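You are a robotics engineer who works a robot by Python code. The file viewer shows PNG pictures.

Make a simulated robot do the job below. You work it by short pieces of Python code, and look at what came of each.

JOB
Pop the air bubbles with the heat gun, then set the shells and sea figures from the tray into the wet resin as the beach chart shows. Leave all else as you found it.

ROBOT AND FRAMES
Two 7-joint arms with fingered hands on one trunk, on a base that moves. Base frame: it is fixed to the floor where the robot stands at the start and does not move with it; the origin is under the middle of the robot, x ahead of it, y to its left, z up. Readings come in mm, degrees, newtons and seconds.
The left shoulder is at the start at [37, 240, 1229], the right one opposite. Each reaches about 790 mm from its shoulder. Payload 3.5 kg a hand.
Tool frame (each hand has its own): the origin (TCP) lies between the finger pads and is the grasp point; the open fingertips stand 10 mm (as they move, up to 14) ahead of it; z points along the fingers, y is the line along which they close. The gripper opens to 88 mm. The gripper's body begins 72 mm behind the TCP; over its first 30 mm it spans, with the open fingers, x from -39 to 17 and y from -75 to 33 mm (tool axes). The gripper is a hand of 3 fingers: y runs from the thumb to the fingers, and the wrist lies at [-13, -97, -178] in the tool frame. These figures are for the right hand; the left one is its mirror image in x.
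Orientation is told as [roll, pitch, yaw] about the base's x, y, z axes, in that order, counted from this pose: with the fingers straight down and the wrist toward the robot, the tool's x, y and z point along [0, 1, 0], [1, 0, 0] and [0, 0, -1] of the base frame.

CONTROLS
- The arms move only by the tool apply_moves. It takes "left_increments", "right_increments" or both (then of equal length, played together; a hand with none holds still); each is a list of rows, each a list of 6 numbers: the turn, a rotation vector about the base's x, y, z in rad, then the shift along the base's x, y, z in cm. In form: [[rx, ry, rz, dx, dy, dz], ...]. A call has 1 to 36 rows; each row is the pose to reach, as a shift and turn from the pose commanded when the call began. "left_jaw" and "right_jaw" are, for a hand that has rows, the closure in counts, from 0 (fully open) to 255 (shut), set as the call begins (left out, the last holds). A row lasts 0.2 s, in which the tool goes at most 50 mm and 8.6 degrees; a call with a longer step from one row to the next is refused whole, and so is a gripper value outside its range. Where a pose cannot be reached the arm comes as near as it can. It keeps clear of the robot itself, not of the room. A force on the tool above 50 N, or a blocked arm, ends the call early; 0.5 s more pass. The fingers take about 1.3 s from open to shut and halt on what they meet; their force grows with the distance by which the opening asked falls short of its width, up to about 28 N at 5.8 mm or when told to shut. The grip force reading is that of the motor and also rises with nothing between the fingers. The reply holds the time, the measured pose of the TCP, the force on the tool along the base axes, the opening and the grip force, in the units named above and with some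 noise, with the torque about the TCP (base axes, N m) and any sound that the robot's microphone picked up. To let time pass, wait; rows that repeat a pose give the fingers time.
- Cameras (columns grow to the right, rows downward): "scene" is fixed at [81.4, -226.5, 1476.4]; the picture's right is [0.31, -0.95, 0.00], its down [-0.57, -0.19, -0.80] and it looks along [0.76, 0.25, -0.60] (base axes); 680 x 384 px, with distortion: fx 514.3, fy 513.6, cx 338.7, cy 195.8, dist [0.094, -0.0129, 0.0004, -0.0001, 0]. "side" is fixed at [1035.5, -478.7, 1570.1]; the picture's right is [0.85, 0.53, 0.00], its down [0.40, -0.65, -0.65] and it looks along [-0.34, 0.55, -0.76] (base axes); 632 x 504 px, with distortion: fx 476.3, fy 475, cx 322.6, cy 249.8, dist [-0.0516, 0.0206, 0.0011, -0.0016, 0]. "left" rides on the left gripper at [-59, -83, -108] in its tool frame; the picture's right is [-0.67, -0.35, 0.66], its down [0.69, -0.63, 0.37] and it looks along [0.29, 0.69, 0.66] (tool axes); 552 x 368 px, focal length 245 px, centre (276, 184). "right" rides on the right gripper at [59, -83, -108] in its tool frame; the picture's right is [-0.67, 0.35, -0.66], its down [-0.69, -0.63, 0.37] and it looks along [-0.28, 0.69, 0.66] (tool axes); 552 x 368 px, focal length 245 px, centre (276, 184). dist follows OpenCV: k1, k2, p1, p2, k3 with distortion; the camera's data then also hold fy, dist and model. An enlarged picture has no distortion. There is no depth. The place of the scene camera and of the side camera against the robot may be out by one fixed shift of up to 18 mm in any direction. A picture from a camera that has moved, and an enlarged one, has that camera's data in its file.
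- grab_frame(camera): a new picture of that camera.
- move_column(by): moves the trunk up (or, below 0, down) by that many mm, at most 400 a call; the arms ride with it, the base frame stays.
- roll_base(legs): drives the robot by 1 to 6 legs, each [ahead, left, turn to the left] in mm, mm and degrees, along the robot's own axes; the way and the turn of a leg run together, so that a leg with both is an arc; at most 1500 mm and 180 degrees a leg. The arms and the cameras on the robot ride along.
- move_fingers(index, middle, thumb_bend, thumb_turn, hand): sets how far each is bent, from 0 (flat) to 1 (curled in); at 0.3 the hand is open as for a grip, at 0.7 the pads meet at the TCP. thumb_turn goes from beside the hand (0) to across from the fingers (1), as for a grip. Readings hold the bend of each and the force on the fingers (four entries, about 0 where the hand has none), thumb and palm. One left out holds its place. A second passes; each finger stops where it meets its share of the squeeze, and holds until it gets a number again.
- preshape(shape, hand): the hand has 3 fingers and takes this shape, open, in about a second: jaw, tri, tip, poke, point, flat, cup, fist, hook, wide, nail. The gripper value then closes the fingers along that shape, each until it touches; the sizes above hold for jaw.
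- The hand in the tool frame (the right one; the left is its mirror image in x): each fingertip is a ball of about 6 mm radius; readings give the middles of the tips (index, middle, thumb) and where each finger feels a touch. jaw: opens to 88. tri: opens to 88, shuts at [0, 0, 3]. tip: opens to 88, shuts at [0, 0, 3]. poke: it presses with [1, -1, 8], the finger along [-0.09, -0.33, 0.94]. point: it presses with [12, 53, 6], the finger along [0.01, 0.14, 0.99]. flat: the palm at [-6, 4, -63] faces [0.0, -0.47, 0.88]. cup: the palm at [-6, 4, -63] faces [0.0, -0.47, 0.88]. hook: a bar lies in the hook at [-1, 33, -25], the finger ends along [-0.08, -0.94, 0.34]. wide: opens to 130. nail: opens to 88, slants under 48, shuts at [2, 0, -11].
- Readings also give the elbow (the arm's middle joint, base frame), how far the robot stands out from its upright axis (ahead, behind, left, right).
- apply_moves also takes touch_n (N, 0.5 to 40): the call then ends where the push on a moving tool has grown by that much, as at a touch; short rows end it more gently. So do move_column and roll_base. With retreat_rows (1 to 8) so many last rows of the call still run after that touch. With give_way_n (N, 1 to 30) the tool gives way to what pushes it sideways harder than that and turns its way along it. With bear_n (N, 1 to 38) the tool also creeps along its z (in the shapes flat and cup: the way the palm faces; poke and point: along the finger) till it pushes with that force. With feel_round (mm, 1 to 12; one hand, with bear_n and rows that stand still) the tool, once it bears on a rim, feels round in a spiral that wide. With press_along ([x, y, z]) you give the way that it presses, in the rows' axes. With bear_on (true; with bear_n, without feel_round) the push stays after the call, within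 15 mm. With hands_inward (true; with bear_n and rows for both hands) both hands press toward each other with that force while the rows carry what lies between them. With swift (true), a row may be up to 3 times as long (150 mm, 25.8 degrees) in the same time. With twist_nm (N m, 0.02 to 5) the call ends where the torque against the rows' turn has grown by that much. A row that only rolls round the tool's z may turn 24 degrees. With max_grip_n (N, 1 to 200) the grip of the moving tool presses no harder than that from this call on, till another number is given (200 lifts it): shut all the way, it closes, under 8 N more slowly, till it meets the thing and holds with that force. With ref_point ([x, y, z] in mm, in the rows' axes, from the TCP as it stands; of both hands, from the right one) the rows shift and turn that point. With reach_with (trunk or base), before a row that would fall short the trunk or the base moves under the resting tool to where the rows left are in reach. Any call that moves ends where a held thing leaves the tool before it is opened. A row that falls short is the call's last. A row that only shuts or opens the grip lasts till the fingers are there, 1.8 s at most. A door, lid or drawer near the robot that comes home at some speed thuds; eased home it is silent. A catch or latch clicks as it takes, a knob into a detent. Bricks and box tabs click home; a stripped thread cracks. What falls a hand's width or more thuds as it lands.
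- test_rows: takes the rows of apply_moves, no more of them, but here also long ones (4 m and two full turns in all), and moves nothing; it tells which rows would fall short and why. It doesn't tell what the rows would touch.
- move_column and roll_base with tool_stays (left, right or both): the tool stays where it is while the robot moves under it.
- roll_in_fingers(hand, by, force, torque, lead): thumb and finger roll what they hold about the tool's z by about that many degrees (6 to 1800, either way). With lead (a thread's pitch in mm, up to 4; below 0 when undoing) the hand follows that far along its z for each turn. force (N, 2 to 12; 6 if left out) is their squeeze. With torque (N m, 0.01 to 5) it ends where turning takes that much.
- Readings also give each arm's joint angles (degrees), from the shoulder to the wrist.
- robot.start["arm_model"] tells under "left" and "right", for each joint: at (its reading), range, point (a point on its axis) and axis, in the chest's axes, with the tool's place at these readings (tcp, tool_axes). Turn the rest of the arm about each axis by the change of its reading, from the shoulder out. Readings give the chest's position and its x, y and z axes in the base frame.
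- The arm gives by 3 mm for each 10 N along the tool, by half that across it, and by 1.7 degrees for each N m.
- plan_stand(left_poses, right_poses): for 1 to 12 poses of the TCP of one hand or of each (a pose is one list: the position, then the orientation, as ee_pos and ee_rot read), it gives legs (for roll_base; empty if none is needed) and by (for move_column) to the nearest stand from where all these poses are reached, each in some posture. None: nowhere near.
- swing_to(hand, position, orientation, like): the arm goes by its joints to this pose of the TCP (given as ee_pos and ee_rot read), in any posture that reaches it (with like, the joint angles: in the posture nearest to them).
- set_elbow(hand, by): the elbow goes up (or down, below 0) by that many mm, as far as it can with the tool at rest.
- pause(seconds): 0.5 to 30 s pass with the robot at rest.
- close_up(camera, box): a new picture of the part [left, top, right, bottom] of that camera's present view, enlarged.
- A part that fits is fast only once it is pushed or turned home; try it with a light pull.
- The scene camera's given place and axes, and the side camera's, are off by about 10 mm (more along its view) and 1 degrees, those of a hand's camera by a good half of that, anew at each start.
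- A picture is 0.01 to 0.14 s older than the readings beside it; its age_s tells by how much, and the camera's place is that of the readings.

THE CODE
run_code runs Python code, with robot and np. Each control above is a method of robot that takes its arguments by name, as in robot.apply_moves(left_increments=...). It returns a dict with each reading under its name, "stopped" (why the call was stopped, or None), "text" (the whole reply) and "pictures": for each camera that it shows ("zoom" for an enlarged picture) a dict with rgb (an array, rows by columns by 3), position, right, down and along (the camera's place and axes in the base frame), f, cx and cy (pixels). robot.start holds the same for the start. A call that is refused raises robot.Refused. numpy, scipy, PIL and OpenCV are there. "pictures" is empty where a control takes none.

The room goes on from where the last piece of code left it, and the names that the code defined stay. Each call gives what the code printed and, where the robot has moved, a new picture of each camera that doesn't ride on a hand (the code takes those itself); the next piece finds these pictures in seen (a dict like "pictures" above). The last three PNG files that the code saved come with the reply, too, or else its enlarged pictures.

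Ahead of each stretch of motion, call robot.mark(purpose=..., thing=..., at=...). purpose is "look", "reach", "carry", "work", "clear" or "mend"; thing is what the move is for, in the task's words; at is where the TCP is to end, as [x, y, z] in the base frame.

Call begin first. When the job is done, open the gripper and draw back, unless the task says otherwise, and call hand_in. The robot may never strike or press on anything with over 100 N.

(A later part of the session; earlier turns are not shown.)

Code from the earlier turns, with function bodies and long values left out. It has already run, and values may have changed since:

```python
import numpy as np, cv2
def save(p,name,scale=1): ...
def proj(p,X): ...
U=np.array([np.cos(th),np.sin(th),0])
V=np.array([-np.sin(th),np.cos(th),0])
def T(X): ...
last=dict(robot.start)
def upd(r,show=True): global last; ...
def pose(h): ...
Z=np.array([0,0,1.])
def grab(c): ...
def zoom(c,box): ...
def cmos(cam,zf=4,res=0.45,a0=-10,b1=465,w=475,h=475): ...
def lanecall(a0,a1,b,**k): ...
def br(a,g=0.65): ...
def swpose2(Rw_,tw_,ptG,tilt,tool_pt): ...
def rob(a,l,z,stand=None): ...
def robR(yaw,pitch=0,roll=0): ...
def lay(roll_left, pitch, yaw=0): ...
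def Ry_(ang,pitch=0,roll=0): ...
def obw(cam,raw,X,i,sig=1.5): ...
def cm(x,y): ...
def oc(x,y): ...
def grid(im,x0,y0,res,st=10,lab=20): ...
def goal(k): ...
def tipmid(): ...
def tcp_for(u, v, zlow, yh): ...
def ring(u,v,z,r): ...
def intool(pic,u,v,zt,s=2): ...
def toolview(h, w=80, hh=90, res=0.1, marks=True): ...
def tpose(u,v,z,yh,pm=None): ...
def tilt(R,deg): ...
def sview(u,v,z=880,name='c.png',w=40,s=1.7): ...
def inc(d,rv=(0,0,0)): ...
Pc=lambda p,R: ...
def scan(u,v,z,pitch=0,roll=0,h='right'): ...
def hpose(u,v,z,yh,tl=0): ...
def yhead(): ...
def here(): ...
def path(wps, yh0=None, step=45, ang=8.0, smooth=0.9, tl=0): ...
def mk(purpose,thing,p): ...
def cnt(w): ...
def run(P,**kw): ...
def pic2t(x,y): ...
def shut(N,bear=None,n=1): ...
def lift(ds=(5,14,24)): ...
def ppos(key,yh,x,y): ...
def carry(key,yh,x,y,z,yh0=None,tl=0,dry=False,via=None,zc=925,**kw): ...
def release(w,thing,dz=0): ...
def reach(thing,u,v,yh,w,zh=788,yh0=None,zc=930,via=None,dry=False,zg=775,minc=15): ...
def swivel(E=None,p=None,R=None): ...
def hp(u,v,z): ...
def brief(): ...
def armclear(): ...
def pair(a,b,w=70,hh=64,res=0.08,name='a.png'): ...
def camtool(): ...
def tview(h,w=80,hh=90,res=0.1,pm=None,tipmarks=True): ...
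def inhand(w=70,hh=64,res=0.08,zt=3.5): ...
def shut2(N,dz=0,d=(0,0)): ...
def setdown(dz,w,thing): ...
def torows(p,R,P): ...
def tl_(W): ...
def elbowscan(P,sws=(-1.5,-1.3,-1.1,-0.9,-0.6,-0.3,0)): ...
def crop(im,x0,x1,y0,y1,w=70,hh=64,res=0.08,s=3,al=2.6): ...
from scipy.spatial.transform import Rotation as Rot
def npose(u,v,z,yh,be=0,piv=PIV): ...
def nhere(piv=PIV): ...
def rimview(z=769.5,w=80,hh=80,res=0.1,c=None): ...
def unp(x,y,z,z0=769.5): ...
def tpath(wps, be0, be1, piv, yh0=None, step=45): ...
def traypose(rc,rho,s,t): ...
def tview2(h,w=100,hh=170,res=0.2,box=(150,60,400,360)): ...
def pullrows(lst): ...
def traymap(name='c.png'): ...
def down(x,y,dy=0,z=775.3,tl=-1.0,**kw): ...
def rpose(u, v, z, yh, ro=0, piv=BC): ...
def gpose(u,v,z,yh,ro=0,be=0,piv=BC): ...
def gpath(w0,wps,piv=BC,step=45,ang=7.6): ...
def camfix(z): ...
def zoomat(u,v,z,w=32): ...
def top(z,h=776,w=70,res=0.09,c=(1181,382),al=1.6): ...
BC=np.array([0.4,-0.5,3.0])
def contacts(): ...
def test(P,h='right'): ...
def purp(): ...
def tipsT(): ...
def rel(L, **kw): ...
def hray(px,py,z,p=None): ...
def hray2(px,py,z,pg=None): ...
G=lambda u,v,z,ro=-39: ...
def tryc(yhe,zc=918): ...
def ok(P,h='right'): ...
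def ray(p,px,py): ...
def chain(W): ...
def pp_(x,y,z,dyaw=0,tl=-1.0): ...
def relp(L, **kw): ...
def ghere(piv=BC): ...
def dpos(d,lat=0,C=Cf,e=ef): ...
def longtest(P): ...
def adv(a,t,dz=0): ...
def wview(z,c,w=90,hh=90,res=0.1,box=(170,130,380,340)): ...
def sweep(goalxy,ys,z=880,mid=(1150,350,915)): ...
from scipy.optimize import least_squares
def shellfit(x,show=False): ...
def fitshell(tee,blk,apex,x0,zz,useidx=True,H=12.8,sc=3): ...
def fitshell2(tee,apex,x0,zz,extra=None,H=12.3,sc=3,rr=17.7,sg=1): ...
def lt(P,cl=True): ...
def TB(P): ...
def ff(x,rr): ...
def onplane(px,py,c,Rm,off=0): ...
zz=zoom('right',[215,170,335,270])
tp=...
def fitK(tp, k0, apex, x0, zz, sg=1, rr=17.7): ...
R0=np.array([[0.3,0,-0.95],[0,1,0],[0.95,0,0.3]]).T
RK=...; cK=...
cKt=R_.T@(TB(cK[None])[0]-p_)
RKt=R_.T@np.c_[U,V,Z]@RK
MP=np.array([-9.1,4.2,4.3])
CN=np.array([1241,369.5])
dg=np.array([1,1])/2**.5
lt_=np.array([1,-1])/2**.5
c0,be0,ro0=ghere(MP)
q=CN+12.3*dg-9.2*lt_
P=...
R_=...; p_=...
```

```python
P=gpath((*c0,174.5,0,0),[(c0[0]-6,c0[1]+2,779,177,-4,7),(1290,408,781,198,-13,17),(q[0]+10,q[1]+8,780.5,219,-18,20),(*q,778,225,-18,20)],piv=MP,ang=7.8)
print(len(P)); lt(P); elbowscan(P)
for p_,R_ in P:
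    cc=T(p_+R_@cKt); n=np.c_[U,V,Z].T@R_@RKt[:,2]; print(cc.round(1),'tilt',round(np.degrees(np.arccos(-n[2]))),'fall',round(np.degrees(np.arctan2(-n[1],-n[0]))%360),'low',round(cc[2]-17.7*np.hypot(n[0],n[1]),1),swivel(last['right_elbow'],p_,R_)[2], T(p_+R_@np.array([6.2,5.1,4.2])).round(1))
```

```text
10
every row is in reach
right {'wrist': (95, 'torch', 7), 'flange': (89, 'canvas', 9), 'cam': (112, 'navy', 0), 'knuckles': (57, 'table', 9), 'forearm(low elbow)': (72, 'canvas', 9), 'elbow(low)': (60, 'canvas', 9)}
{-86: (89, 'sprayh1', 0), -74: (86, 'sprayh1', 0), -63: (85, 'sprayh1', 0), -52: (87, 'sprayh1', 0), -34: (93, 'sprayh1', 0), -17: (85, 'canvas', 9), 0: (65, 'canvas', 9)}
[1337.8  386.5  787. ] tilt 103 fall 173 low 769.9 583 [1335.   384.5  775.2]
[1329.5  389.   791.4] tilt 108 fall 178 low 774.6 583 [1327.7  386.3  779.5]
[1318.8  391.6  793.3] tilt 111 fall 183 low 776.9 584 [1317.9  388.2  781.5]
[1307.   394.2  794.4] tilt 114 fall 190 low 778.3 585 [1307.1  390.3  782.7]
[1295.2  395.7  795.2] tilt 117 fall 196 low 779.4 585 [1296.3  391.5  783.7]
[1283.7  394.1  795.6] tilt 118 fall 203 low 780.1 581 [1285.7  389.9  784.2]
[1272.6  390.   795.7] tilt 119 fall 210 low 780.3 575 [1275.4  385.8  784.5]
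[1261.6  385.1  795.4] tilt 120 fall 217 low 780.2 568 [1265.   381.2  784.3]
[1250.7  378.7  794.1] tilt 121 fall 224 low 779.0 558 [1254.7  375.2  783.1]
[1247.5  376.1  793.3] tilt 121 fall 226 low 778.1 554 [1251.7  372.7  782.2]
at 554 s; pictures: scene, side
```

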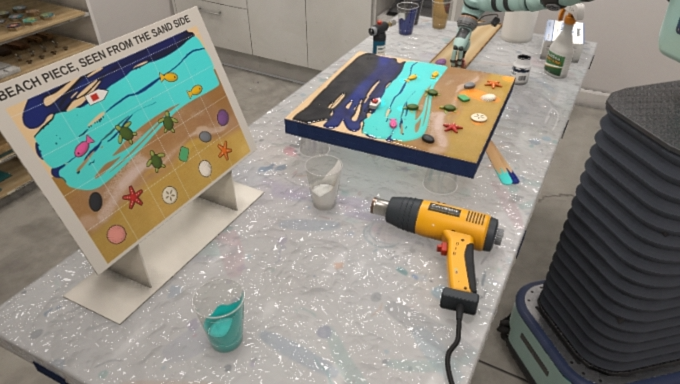

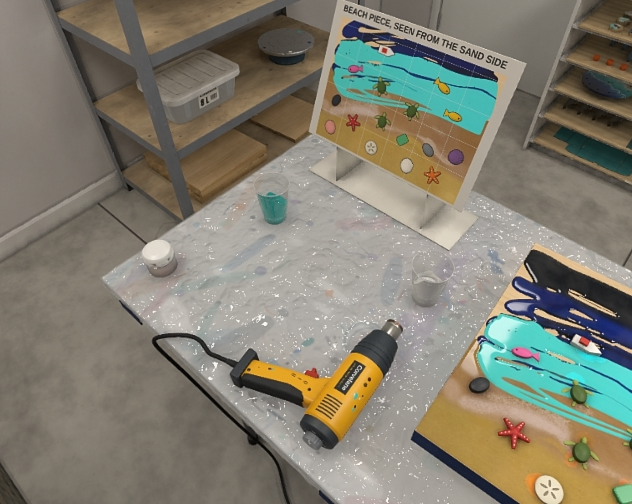

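```python
P=gpath((*c0,174.5,0,0),[(c0[0]-6,c0[1]+1,779,176,-1,8),(1290,404,781,198,-8,19),(q[0]+10,q[1]+8,780.5,219,-16,20),(*q,778,225,-18,20)],piv=MP,ang=7.9)
print(len(P),[swivel(last['right_elbow'],*x)[2] for x in P])
mk('mend','pink shell',P[-1][0])
r=run(P); contacts(); print(tipsT(),ghere(MP))
save(wview(769,(1258,385),w=90,hh=80,res=0.1),'a.png')
zz=zoom('right',[215,170,335,270]); save(zz,'b.png',2)
```

```text
10 [578, 571, 569, 567, 565, 564, 563, 561, 557, 554]
t 556.5 stopped None
at [1251.9  380.1  786.1] -135.0 {'wrist_force': [0.1, 0.1, -0.5], 'width': 1.8, 'grasp_force': 1.8, 'finger forces': [1.3, 0.5, 0.1, 0.0, 1.6, 0.0], 'fingertips': [[4.3, 4.0, 3.5], [-9.0, 6.2, 2.7], [0.1, -9.0, 3.3]], 'touch': [[3.9, 0.4, 2.4], [-8.5, 1.3, 1.0], [0.6, -4.9, 1.5]]}
  elbow (-66, array([1275.,  176., 1034.]), 554)
0 [-0.4 -3.6 -1.1] world 1.7 2.7 2.1
2 [ 0.5  4.1 -1.8] world -3.2 -3.1 0.4
[array([1250.6,  374.2,  781.5]), array([1240.8,  382.6,  777.5]), array([1256.6,  386. ,  784.8])] (array([1242.78,  384.07,  776.77]), np.float64(19.9), np.float64(16.985241038782256))
camera [1292.62  391.54  918.19]
at 556 s; pictures: scene, side, a.png, b.png
```

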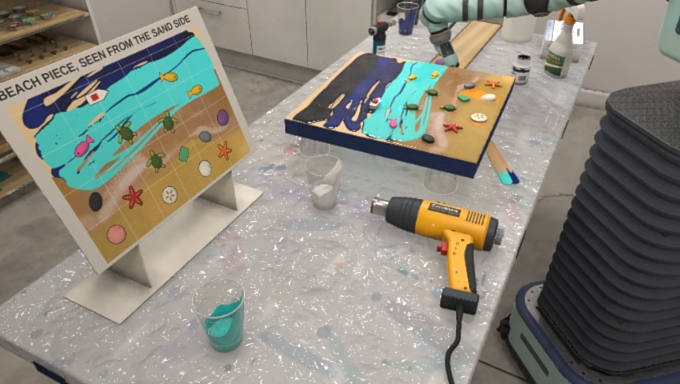

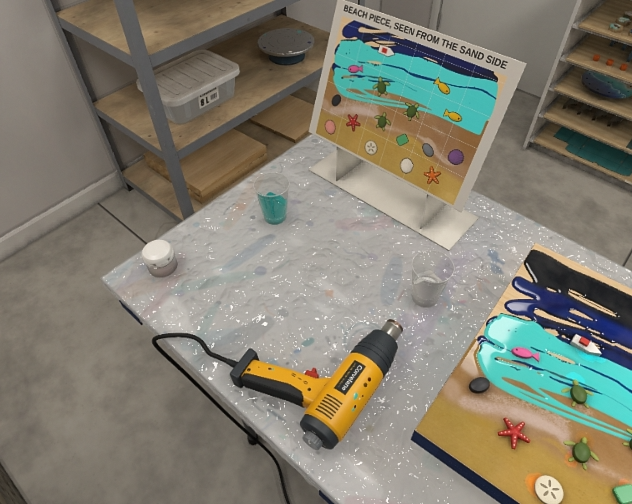

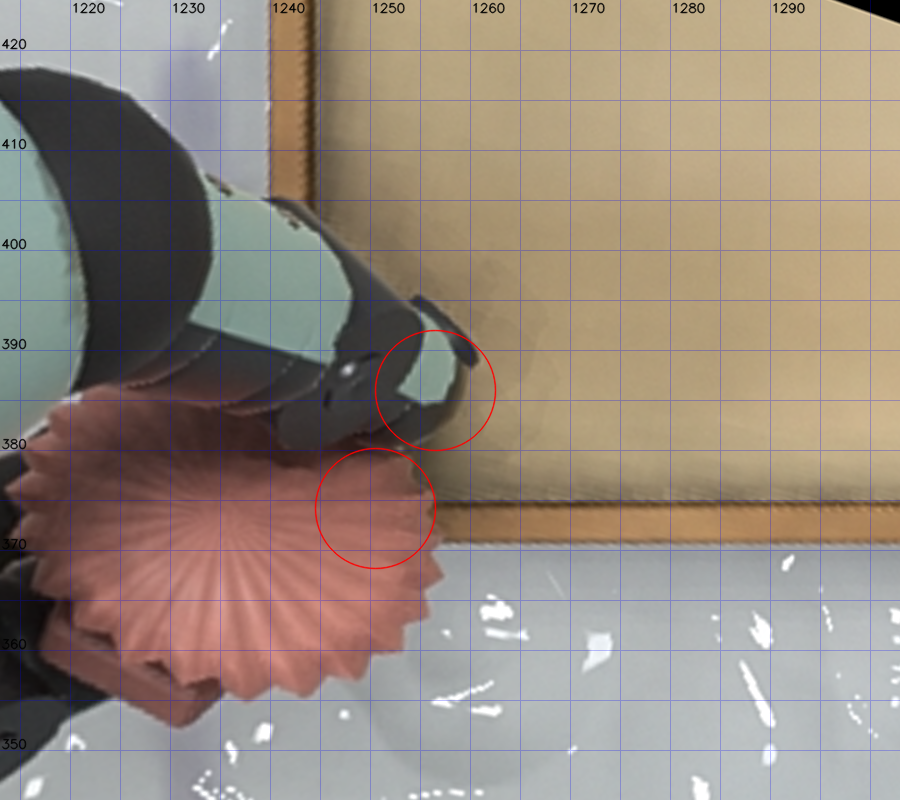

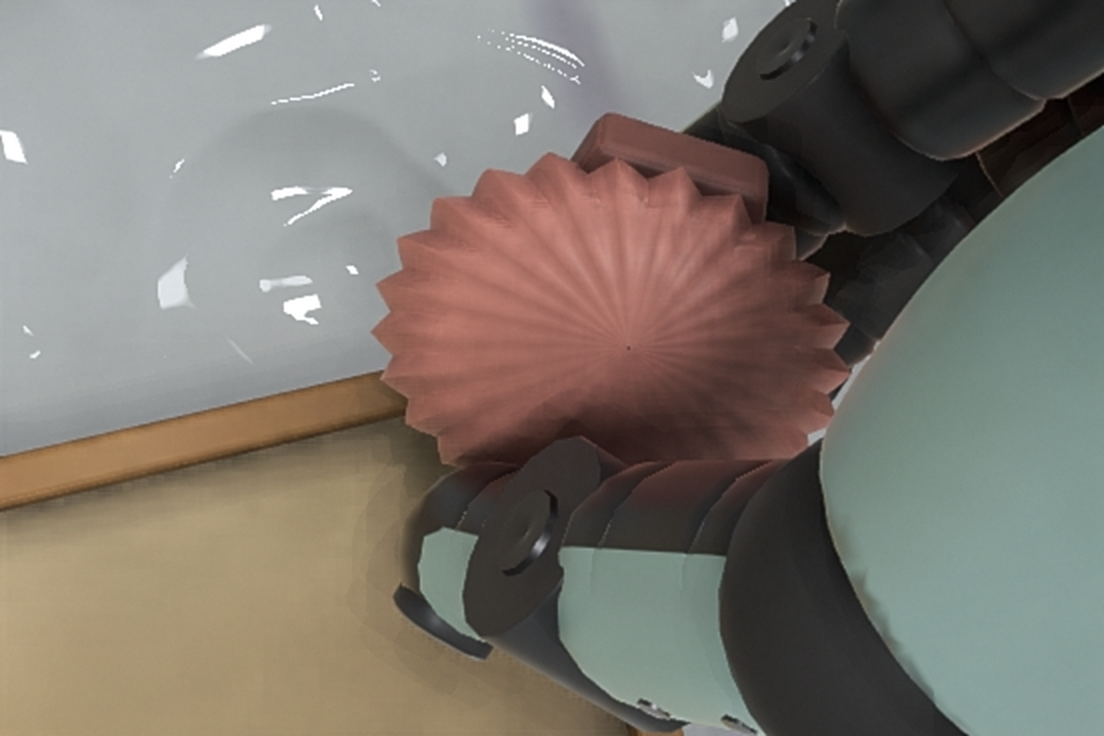

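```python
tp=np.array([(404,422),(381,378),(371,331),(377,284),(398,238),(435,199),(486,169),(549,152),(616,157),(682,166),(740,195),(793,226),(830,274),(850,324),(851,372),(835,413)],float)/2
p_,R_=pose('right'); Mx=np.c_[U,V,Z]
cK,RK=fitK(tp,9,np.array([628,348])/2,(T(p_+R_@cKt),Mx.T@R_@RKt),zz,-1)
n=RK[:,2]; print('tilt',np.degrees(np.arccos(-n[2])),'fall',np.degrees(np.arctan2(-n[1],-n[0]))%360)
dn=-np.array([0,0,1.])+n*n[2]; dn/=np.linalg.norm(dn); L=cK+17.7*dn; Lf=L+dn*(766-L[2])/dn[2]
CN=np.array([1240,370.7]); dl=lambda x: np.round([(x[:2]-CN)@dg,(x[:2]-CN)@lt_,x[2]],1)
print('L',dl(L),'lands',dl(Lf),'centre',dl(cK),'balls',[dl(x) for x in tipsT()], 'in-plane lean',np.degrees(np.arccos(RK[:,0]@dn)))
```

```text
c [1246.2  376.6  793.6] fan dir [ 0.19  0.53 -0.82] dome dir [0.49 0.67 0.55] rest [10.1 11. ] rms 1.12
tilt 123.12855623372702 fall 233.9891032472524
L [ 18.1  -1.3 778.7] lands [ 26.3  -2.6 766. ] centre [  8.6   0.2 793.6] balls [array([ 10. ,   5. , 781.5]), array([  9. ,  -7.8, 777.5]), array([ 22.6,   0.9, 784.8])] in-plane lean 10.531780936744543
at 556 s; pictures: none, as the robot has not moved
```

```python
mk('mend','pink shell',pose('right')[0]+2.6*U)
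r=rel([(2.6,0,0)])
r=upd(robot.move_fingers(thumb_bend=0.3,hand='right')); brief(); print([dl(x) for x in tipsT()])
save(wview(769,(1258,385),w=90,hh=80,res=0.1),'a.png')
zz=zoom('right',[215,170,335,270]); save(zz,'b.png',2)
```

```text
at [1254.2  379.5  785.9] -135.0 {'wrist_force': [0.2, 0.7, 0.4], 'width': 1.8, 'grasp_force': 1.3, 'finger forces': [1.2, 0.3, 0.1, 0.0, 1.5, 0.1], 'fingertips': [[4.3, 4.0, 3.5], [-9.0, 6.2, 2.7], [0.1, -9.0, 3.3]], 'touch': [[3.8, -0.1, 1.9], [-8.8, 0.8, 0.8], [0.0, -5.5, 0.6]]}
  elbow (-67, array([1275.,  174., 1036.]), 554)
t 558.3 stopped None
at [1254.1  379.6  786. ] -135.0 {'wrist_force': [0.1, 1.4, 0.6], 'width': 7.9, 'grasp_force': 0.1, 'finger forces': [0.0, 0.0, 0.0, 0.1, 0.1, 0.0], 'fingertips': [[3.7, 1.2, 2.8], [-8.9, 5.4, 2.8], [-1.7, -20.7, 4.4]], 'touch': [[3.8, -0.1, 1.9], [-8.8, 0.8, 0.8], [0.0, -5.5, 0.6]]}
  elbow (-67, array([1275.,  174., 1036.]), 554)
[array([ 13.6,   6.2, 782.8]), array([ 11. ,  -5.8, 777.7]), array([ 35.3,   1.5, 787.2])]
camera [1294.96  391.54  917.99]
at 558 s; pictures: scene, side, a.png, b.png
```

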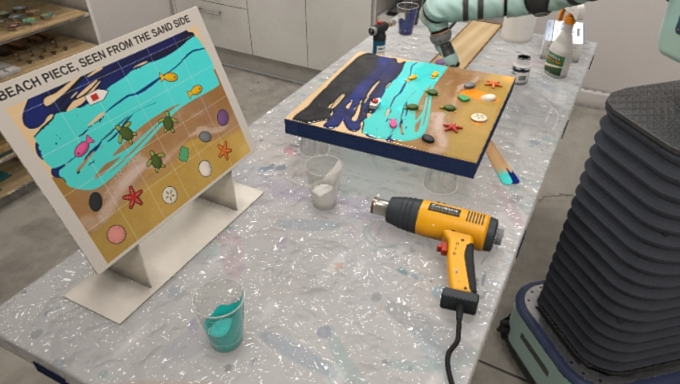

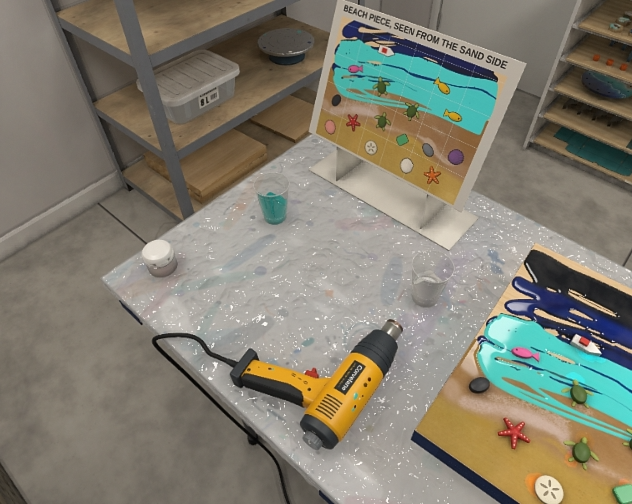

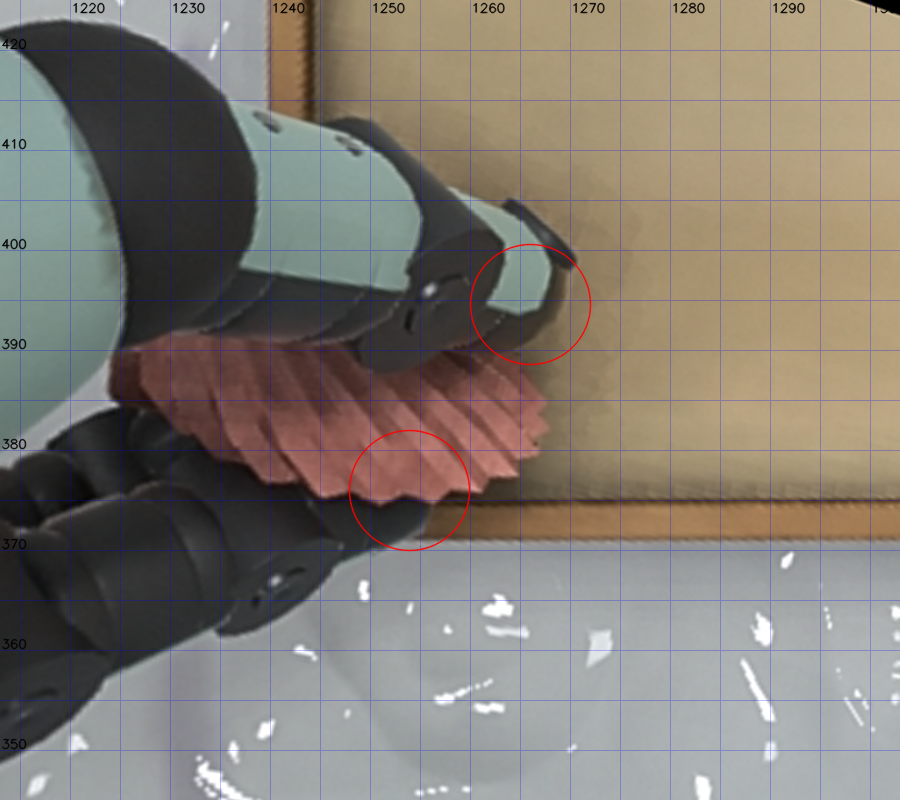

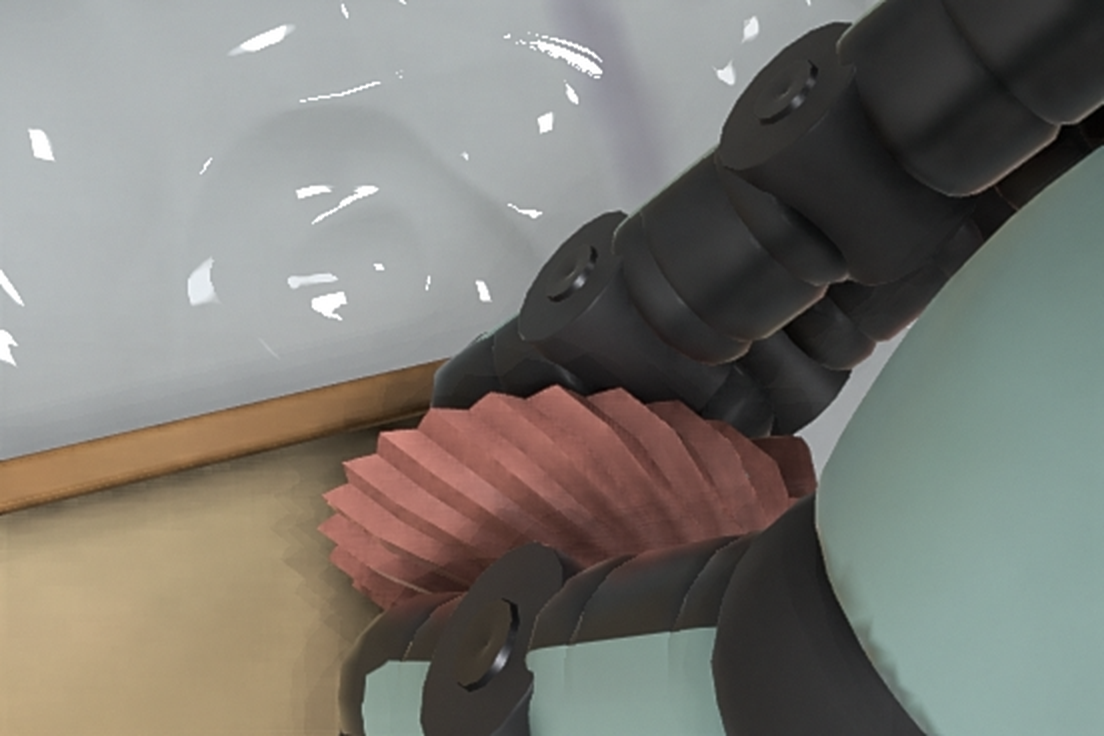

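```python
tp=np.array([(330,555),(318,528),(323,495),(343,463),(379,432),(430,407),(491,392),(555,385),(620,388),(680,401)],float)/2
def fitC(tp,k0,x0,zz,sg=-1,rr=17.7,floor=None):
    def f(x):
        c=x[:3]; Rm=Rot.from_rotvec(x[3:6]).as_matrix()@x0[1]
        a=np.radians(180+sg*15*(np.arange(len(tp))-k0))
        m=np.c_[rr*np.cos(a),rr*np.sin(a),0*a]
        ex=[] if floor is None else [(c[2]-rr*np.hypot(Rm[0,2],Rm[1,2])-floor)*1.0]
        return np.r_[(proj(zz,TB(c+m@Rm.T))-tp).ravel(),ex]
    s=least_squares(f,np.r_[x0[0],0,0,0]); c=s.x[:3]; Rm=Rot.from_rotvec(s.x[3:6]).as_matrix()@x0[1]
    n=Rm[:,2]; dn=-np.array([0,0,1.])+n*n[2]; dn/=np.linalg.norm(dn); L=c+rr*dn
    print('centre',dl(c),'L',dl(L),'tilt %.0f fall %.0f'%(np.degrees(np.arccos(-n[2])),np.degrees(np.arctan2(-n[1],-n[0]))%360),'fan',Rm[:,0],'rms',np.sqrt((s.fun**2).mean()).round(2))
    return c,Rm
for fl in (None,766):
    c2,R2=fitC(tp,13,(cK+[6,5,-10],RK),zz,floor=fl)
print([((t-c2)@R2).round(1) for t in tipsT()])
for m in [(-20.5,5.6,0),(-20.5,-5.6,0),(-20.5,5.6,4),(-20.5,-5.6,4),(-10.5,0,11.5)]: print(proj(zz,TB((c2+R2@np.array(m))[None]))*2)
print(last['right_bend'])
```

```text
centre [ 20.4  -2.3 782.5] L [ 26.9  -5.4 766.4] tilt 114 fall 250 fan [ 0.94 -0.23 -0.23] rms 0.41
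centre [ 20.4  -2.3 782.3] L [ 26.9  -5.4 766.2] tilt 114 fall 250 fan [ 0.94 -0.23 -0.23] rms 0.4
[array([ 3.5, -5.5, -8.7]), array([-6.5,  3.2, -8.2]), array([ 9.6, -2.1, 12.7])]
[[803.16 545.91]]
[[822.1  469.49]]
[[810.87 591.33]]
[[830.67 516.09]]
[[701.36 651.77]]
[0.7, 0.7, 0.68, 1.0]
at 558 s; pictures: none, as the robot has not moved
```

```python
print(last['text'])
```

```text
t: 558.3
left_ee_pos: [859.0, -931.9, 933.1]
left_ee_rot: [1.1, 1.0, 151.0]
left_wrist_force: [-0.1, 0.2, 0.4]
left_mean force: [-0.04, -0.03, 0.12]
left_torque: [-0.02, 0.0, -0.01]
left_width: 82.2
left_grasp_force: 0.0
left_shape: jaw
left_bend: [0.31, 0.3, 0.34, 0.97]
left_finger forces: [0.0, 0.1, 0.0, 0.0, 0.1, 0.1]
left_fingertips: [[-5.5, 48.4, 2.7], [9.5, 49.5, 4.5], [0.2, -49.0, 0.9]]
left_joint angles: [-56.7, -0.2, 75.7, 135.7, -125.5, 90.5, 125.0]
left_elbow: [1215.3, -961.4, 1035.2]
right_ee_pos: [1627.1, -58.1, 784.6]
right_ee_rot: [18.1, 19.9, -144.8]
right_wrist_force: [0.1, 1.4, 0.6]
right_mean force: [0.0, -0.02, -0.1]
right_torque: [-0.02, 0.0, -0.01]
right_width: 7.9
right_grasp_force: 0.1
right_shape: fingers
right_bend: [0.7, 0.7, 0.68, 1.0]
right_finger forces: [0.0, 0.0, 0.0, 0.1, 0.1, 0.0]
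right_fingertips: [[3.7, 1.2, 2.8], [-8.9, 5.4, 2.8], [-1.7, -20.7, 4.4]]
right_joint angles: [16.0, 60.2, 1.0, 51.7, 114.1, -128.3, -65.3]
right_elbow: [1615.5, -265.1, 1035.5]
trunk travel left (down, up): [-256.0, 199.0]
robot x, y, heading: [1268.6, -641.7, 123.7]
stands out: [406.0, 313.0, 547.0, 712.0]
chest position: [1270.3, -638.4, 1180.5]
chest axes: [[-0.5531, 0.8265, -0.1045], [-0.8311, -0.5561, 0.001], [-0.0572, 0.0874, 0.9945]]
at 558 s; pictures: none, as the robot has not moved
```

```python
r=rel([(0,0,0)],max_grip_n=30); print(last['right_bend'])
if last['right_fingertips'][2][1]>-44:
    r=upd(robot.move_fingers(thumb_bend=0.25,hand='right')); brief(); print(last['right_bend'])
print([dl(x) for x in tipsT()])
save(wview(769,(1258,385),w=90,hh=80,res=0.1),'a.png')
zz=zoom('right',[215,170,335,270]); save(zz,'b.png',2)
```

```text
at [1254.1  379.6  786. ] -135.0 {'wrist_force': [-0.2, -0.5, -0.4], 'width': 35.3, 'grasp_force': 0.0, 'finger forces': [0.1, 0.0, 0.0, 0.0, 0.0, 0.0], 'fingertips': [[3.7, 1.2, 2.8], [-8.9, 5.4, 2.8], [-6.1, -49.5, 1.4]], 'touch': [[3.8, -0.1, 1.9], [-8.8, 0.8, 0.8], [0.0, -5.5, 0.6]]}
  elbow (-67, array([1275.,  174., 1036.]), 554)
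[0.7, 0.7, 0.36, 1.0]
[array([ 13.6,   6.2, 782.8]), array([ 11. ,  -5.8, 777.7]), array([ 61.9,  -3.6, 798.4])]
camera [1294.96  391.54  917.99]
at 559 s; pictures: scene, side, a.png, b.png
```

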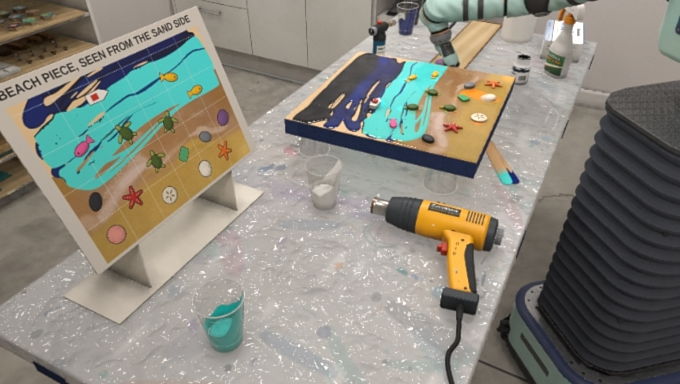

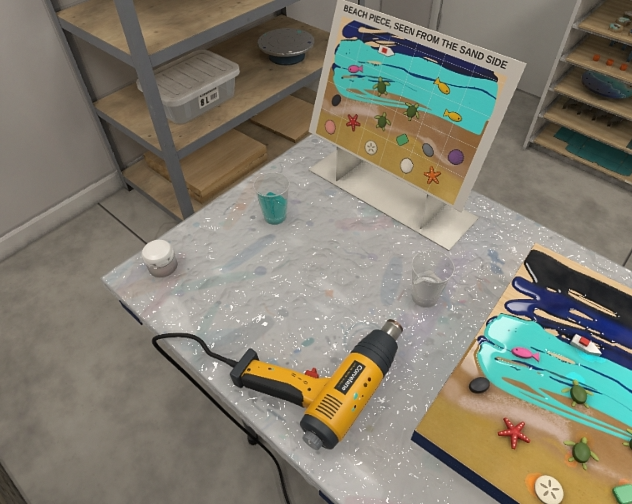

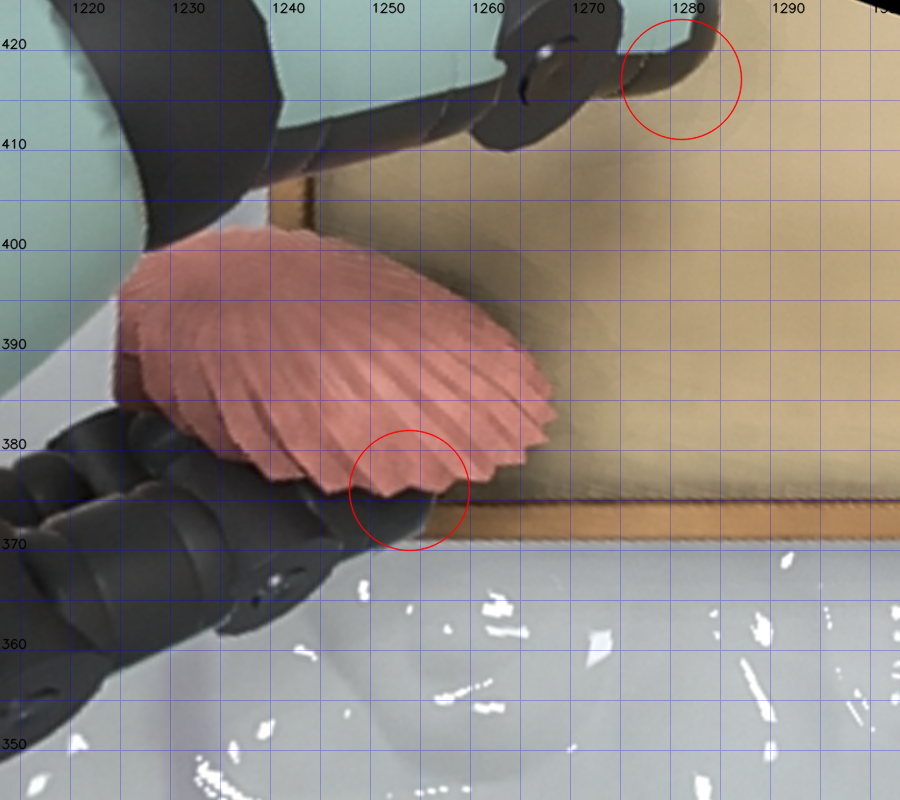

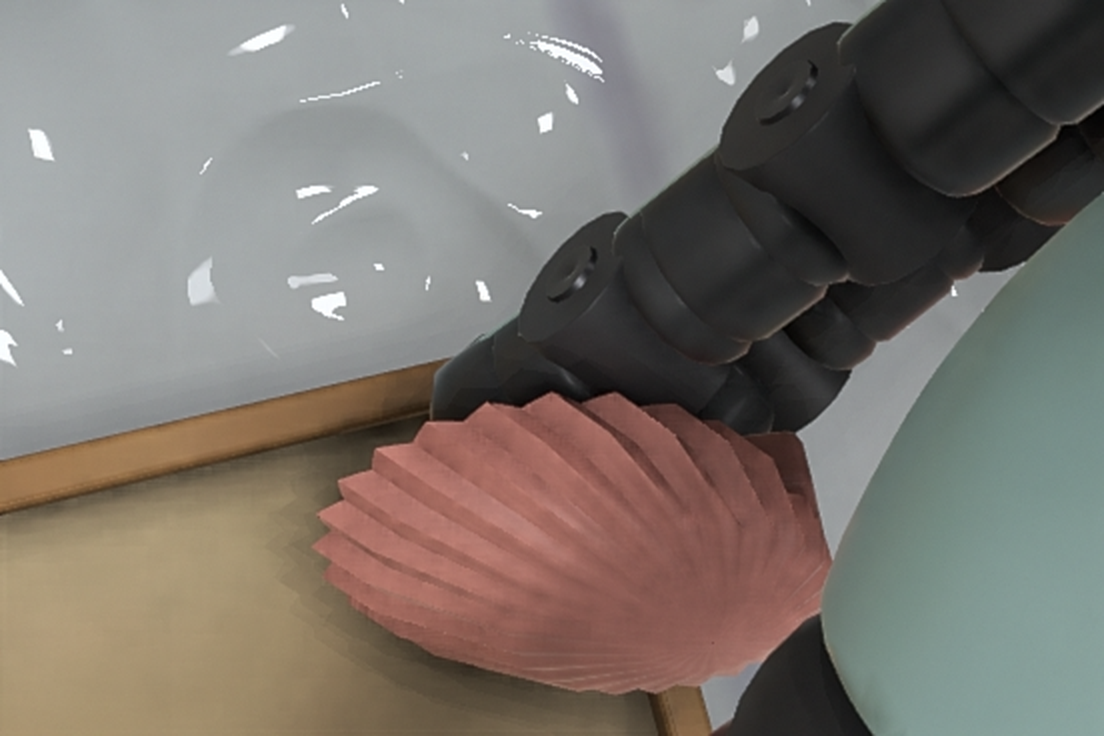

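```python
tp=np.array([(327,577),(312,546),(317,514),(338,481),(377,448),(429,421),(487,402),(552,392),(616,392),(676,404)],float)/2
for k0 in (12,13,14):
    cK,RK=fitK(tp,k0,np.array([712,643])/2,(c2,R2),zz,-1)
    n=RK[:,2]; dn=-np.array([0,0,1.])+n*n[2]; dn/=np.linalg.norm(dn); L=cK+17.7*dn
    print('  tilt %.0f fall %.0f'%(np.degrees(np.arccos(-n[2])),np.degrees(np.arctan2(-n[1],-n[0]))%360),'L',(L-[*CN,0]).round(1),'c',(cK-[*CN,0]).round(1),'hinge',(cK-20.5*RK[:,0]-[*CN,0]).round(1))
    print('  ',[proj(zz,TB((cK+RK@np.array(m))[None]))[0].round()*2 for m in [(-20.5,5.6,0),(-20.5,-5.6,0)]])
print([(t-[*CN,0]).round(1) for t in tipsT()])
```

```text
c [1253.3  387.4  782.4] fan dir [ 0.9  -0.05 -0.42] dome dir [0.25 0.86 0.43] rest [11.  12.2] rms 0.49
  tilt 115 fall 254 L [ 15.4  24.  766.4] c [ 13.3  16.7 782.4] hinge [ -5.2  17.8 791.1]
   [array([816., 506.]), array([798., 430.])]
c [1253.2  387.3  782.2] fan dir [ 0.96 -0.18 -0.2 ] dome dir [0.25 0.87 0.43] rest [11.1 10.9] rms 0.67
  tilt 115 fall 254 L [ 15.3  23.8 766.2] c [ 13.2  16.6 782.2] hinge [ -6.5  20.2 786.3]
   [array([796., 542.]), array([816., 464.])]
c [1253.2  387.1  782.3] fan dir [ 0.96 -0.28  0.03] dome dir [0.24 0.87 0.42] rest [11.9  9.7] rms 1.09
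  tilt 115 fall 255 L [ 15.2  23.5 766.2] c [ 13.2  16.4 782.3] hinge [ -6.4  22.2 781.6]
   [array([762., 572.]), array([814., 498.])]
[array([ 14. ,   5.3, 782.8]), array([  3.7,  11.9, 777.7]), array([ 41.2,  46.3, 798.4])]
at 559 s; pictures: none, as the robot has not moved
```

```python
MP=np.array([-8.9,5.4,2.8]); c0,be0,ro0=ghere(MP); print(c0,be0,ro0)
e=np.array([np.cos(np.radians(272)),np.sin(np.radians(272))])
S=[(2,777.5,-12,20),(5,777.4,-5.5,20),(9,777.3,0,20),(13,777.3,0,20),(17,777.2,0,20),(21,776.3,0,20),(25,775,0,20),(29,774,0,20),(34,774,0,20),(38,780,0,15),(38,792,0,8),(35,800,0,2)]
P=[gpose(*(c0[:2]+s*e),z,225,ro,be,MP) for s,z,ro,be in S]
lt(P); elbowscan(P)
print([T(p_+R_@np.array([-6.1,-49.5,1.4])).round(0) for p_,R_ in P[-4:]])
mk('clear','pink shell',P[-1][0])
r=run(P)
save(wview(769.5,(1252,380),w=90,hh=80,res=0.1,box=(150,120,380,340)),'a.png')
save(grab('right'),'b.png',2)
```

```text
[1243.65  382.58  777.66] 19.9 16.985241038782256
every row is in reach
right {'wrist': (121, 'torch', 0), 'flange': (98, 'canvas', 0), 'cam': (111, 'navy', 8), 'knuckles': (53, 'table', 8), 'forearm(low elbow)': (31, 'canvas', 8), 'elbow(low)': (22, 'canvas', 8)}
{-86: (52, 'sprayh1', 8), -74: (38, 'sprayh1', 8), -63: (40, 'sprayh1', 8), -52: (57, 'sprayh1', 8), -34: (82, 'navy', 8), -17: (81, 'canvas', 0), 0: (49, 'canvas', 6)}
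[array([1283.,  383.,  794.]), array([1284.,  380.,  796.]), array([1285.,  381.,  801.]), array([1286.,  384.,  803.])]
t 561.7 stopped None
at [1259.2  347.4  802. ] -135.0 {'wrist_force': [0.2, 0.8, -0.3], 'width': 38.0, 'grasp_force': 0.1, 'finger forces': [0.0, 0.1, 0.0, 0.1, 0.0, 0.0], 'fingertips': [[3.9, 1.5, 3.2], [-8.9, 5.4, 2.8], [-6.2, -49.6, 0.8]], 'touch': [[3.8, -0.1, 1.9], [-8.8, 0.8, 0.8], [0.0, -5.5, 0.6]]}
  elbow (-70, array([1330.,  136., 1039.]), 539)
camera [1351.43  360.38  906.21]
at 562 s; pictures: scene, side, a.png, b.png
```

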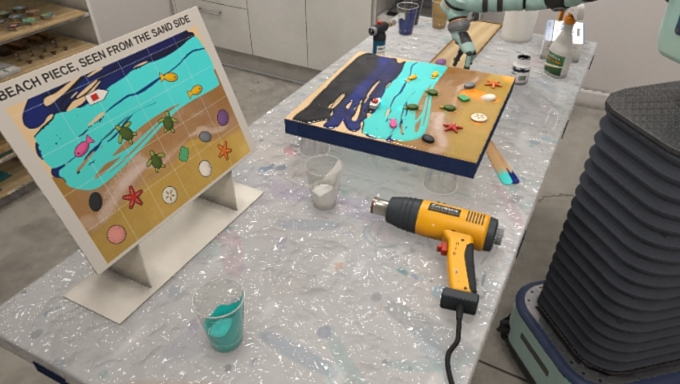

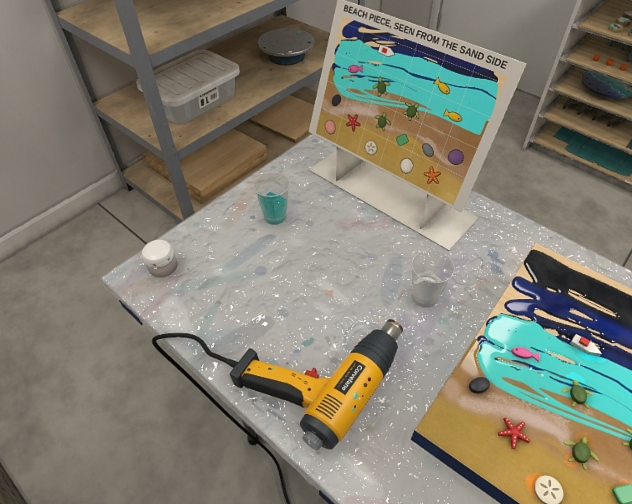

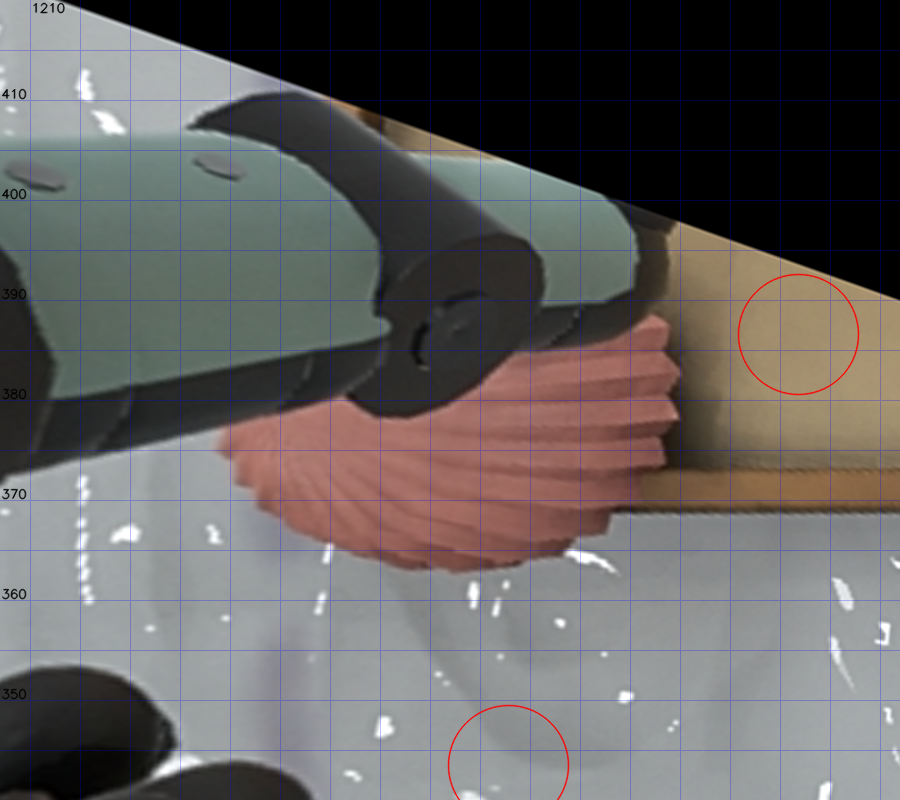

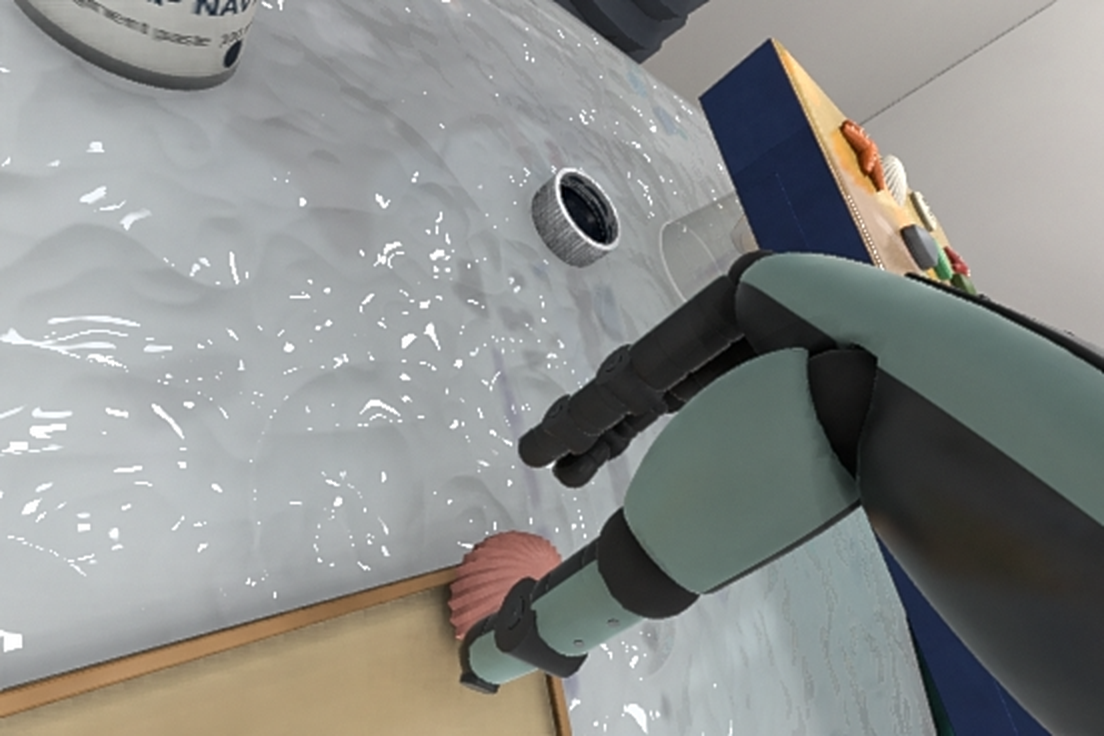

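```python
save(wview(769.5,(1255,395),w=80,hh=90,res=0.1,box=(190,250,330,368)),'a.png')
zz=zoom('right',[205,255,305,368]); save(zz,'b.png',2)
```

```text
camera [1351.43  360.38  906.21]
at 562 s; pictures: a.png, b.png
```

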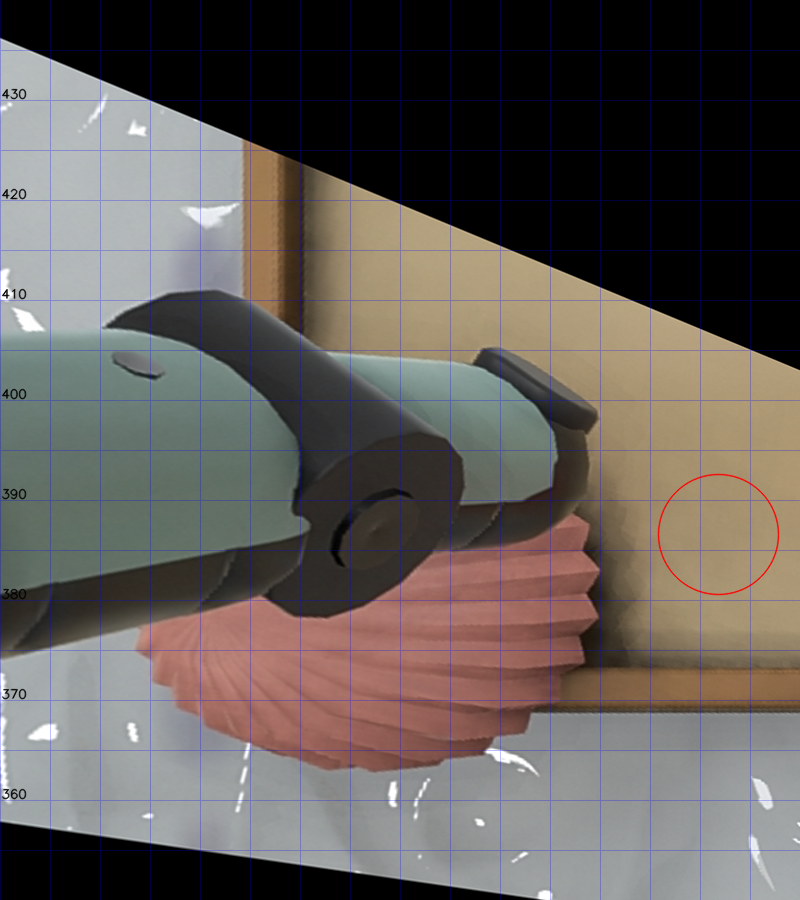

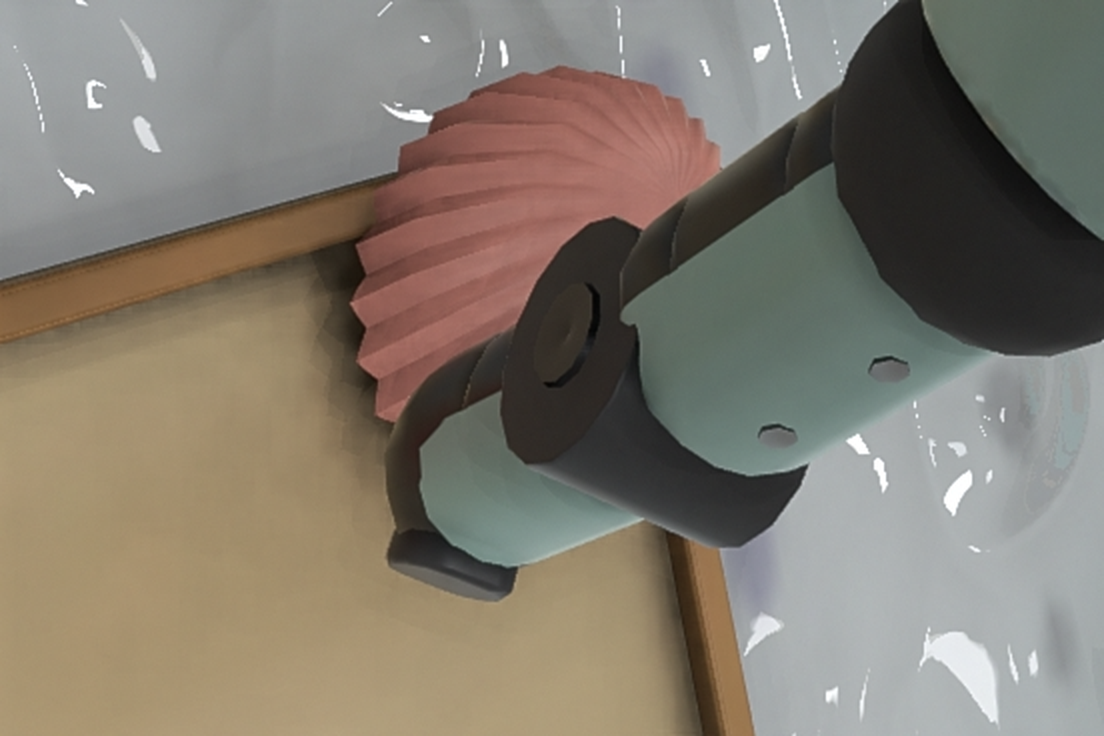

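```python
TH=np.array([-6.2,-49.6,0.8]); c0,be0,ro0=ghere(TH); print(c0,be0)
CN=np.array([1239.5,369.3]); cs=np.array([1257.4,381.0]); tg=CN+[7.7,7.7]; e=(tg-cs)/np.linalg.norm(tg-cs); D=np.linalg.norm(tg-cs); print(e,D)
s0=cs-e*22.3
P=[gpose(*(s0+e*a),z,225,0,be,TH) for a,z,be in ((-5.5,795,1),(-4.5,782,0),(-3.5,775,0),(-2,773.6,0),(1.5,773.6,0),(5,773.6,0),(8.5,773.6,0),(D,773.6,0),(D-3,778,0),(D-6,790,0))]
c1=T(P[-1][0]+P[-1][1]@BC)
P2=gpath((*c1,225,0,0),[(c1[0]+1,c1[1]+6,797,212,0,0),(tg[0],tg[1]-1,799,140,0,-0.8),(tg[0]-1,tg[1]-1,797,135,0,-0.8)],ang=8.2)
lt(P+P2); elbowscan(P+P2); print(len(P),len(P2))
mk('mend','pink shell',P[7][0])
r=run(P+P2)
r=upd(robot.preshape(shape='tip',hand='right')); brief()
save(wview(769.5,(1250,380),w=90,hh=80,res=0.1),'a.png')
```

```text
[1286.83  386.58  802.93] 2.1
[-0.93 -0.37] 10.956276739841913
every row is in reach
right {'wrist': (112, 'navy', 22), 'flange': (90, 'table', 3), 'cam': (79, 'navy', 18), 'knuckles': (58, 'table', 3), 'forearm(low elbow)': (33, 'sprayh1', 20), 'elbow(low)': (23, 'canvas', 22)}
{-86: (30, 'sprayh1', 22), -74: (16, 'sprayh1', 20), -63: (18, 'sprayh1', 19), -52: (36, 'sprayh1', 18), -34: (68, 'navy', 22), -17: (61, 'navy', 22), 0: (68, 'navy', 20)}
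10 13
t 566.7 stopped None
at [1245.5  372.   802.2] 135.4 {'wrist_force': [-1.2, -0.4, -0.5], 'width': 38.4, 'grasp_force': 0.1, 'finger forces': [0.0, 0.0, 0.0, 0.1, 0.0, 0.0], 'fingertips': [[4.0, 2.4, 3.7], [-8.9, 5.4, 2.8], [-6.2, -49.6, 0.8]], 'touch': [[3.8, -0.1, 1.9], [-8.8, 0.8, 0.8], [0.0, -5.5, 0.6]]}
  elbow (-68, array([1378.,   34., 1010.]), 461)
t 567.6 stopped None
at [1245.1  372.4  801.7] 135.4 {'wrist_force': [-0.2, 0.1, 0.2], 'width': 78.8, 'grasp_force': 0.0, 'finger forces': [0.0, 0.1, 0.0, 0.0, 0.0, 0.0], 'fingertips': [[1.1, 45.2, 3.4], [-7.6, -3.3, -39.5], [0.3, -49.8, 1.4]], 'touch': [[3.8, -0.1, 1.9], [-8.8, 0.8, 0.8], [0.0, -5.5, 0.6]]}
  elbow (-68, array([1380.,   34., 1011.]), 462)
camera [1264.53  275.8   899.64]
at 568 s; pictures: scene, side, a.png
```

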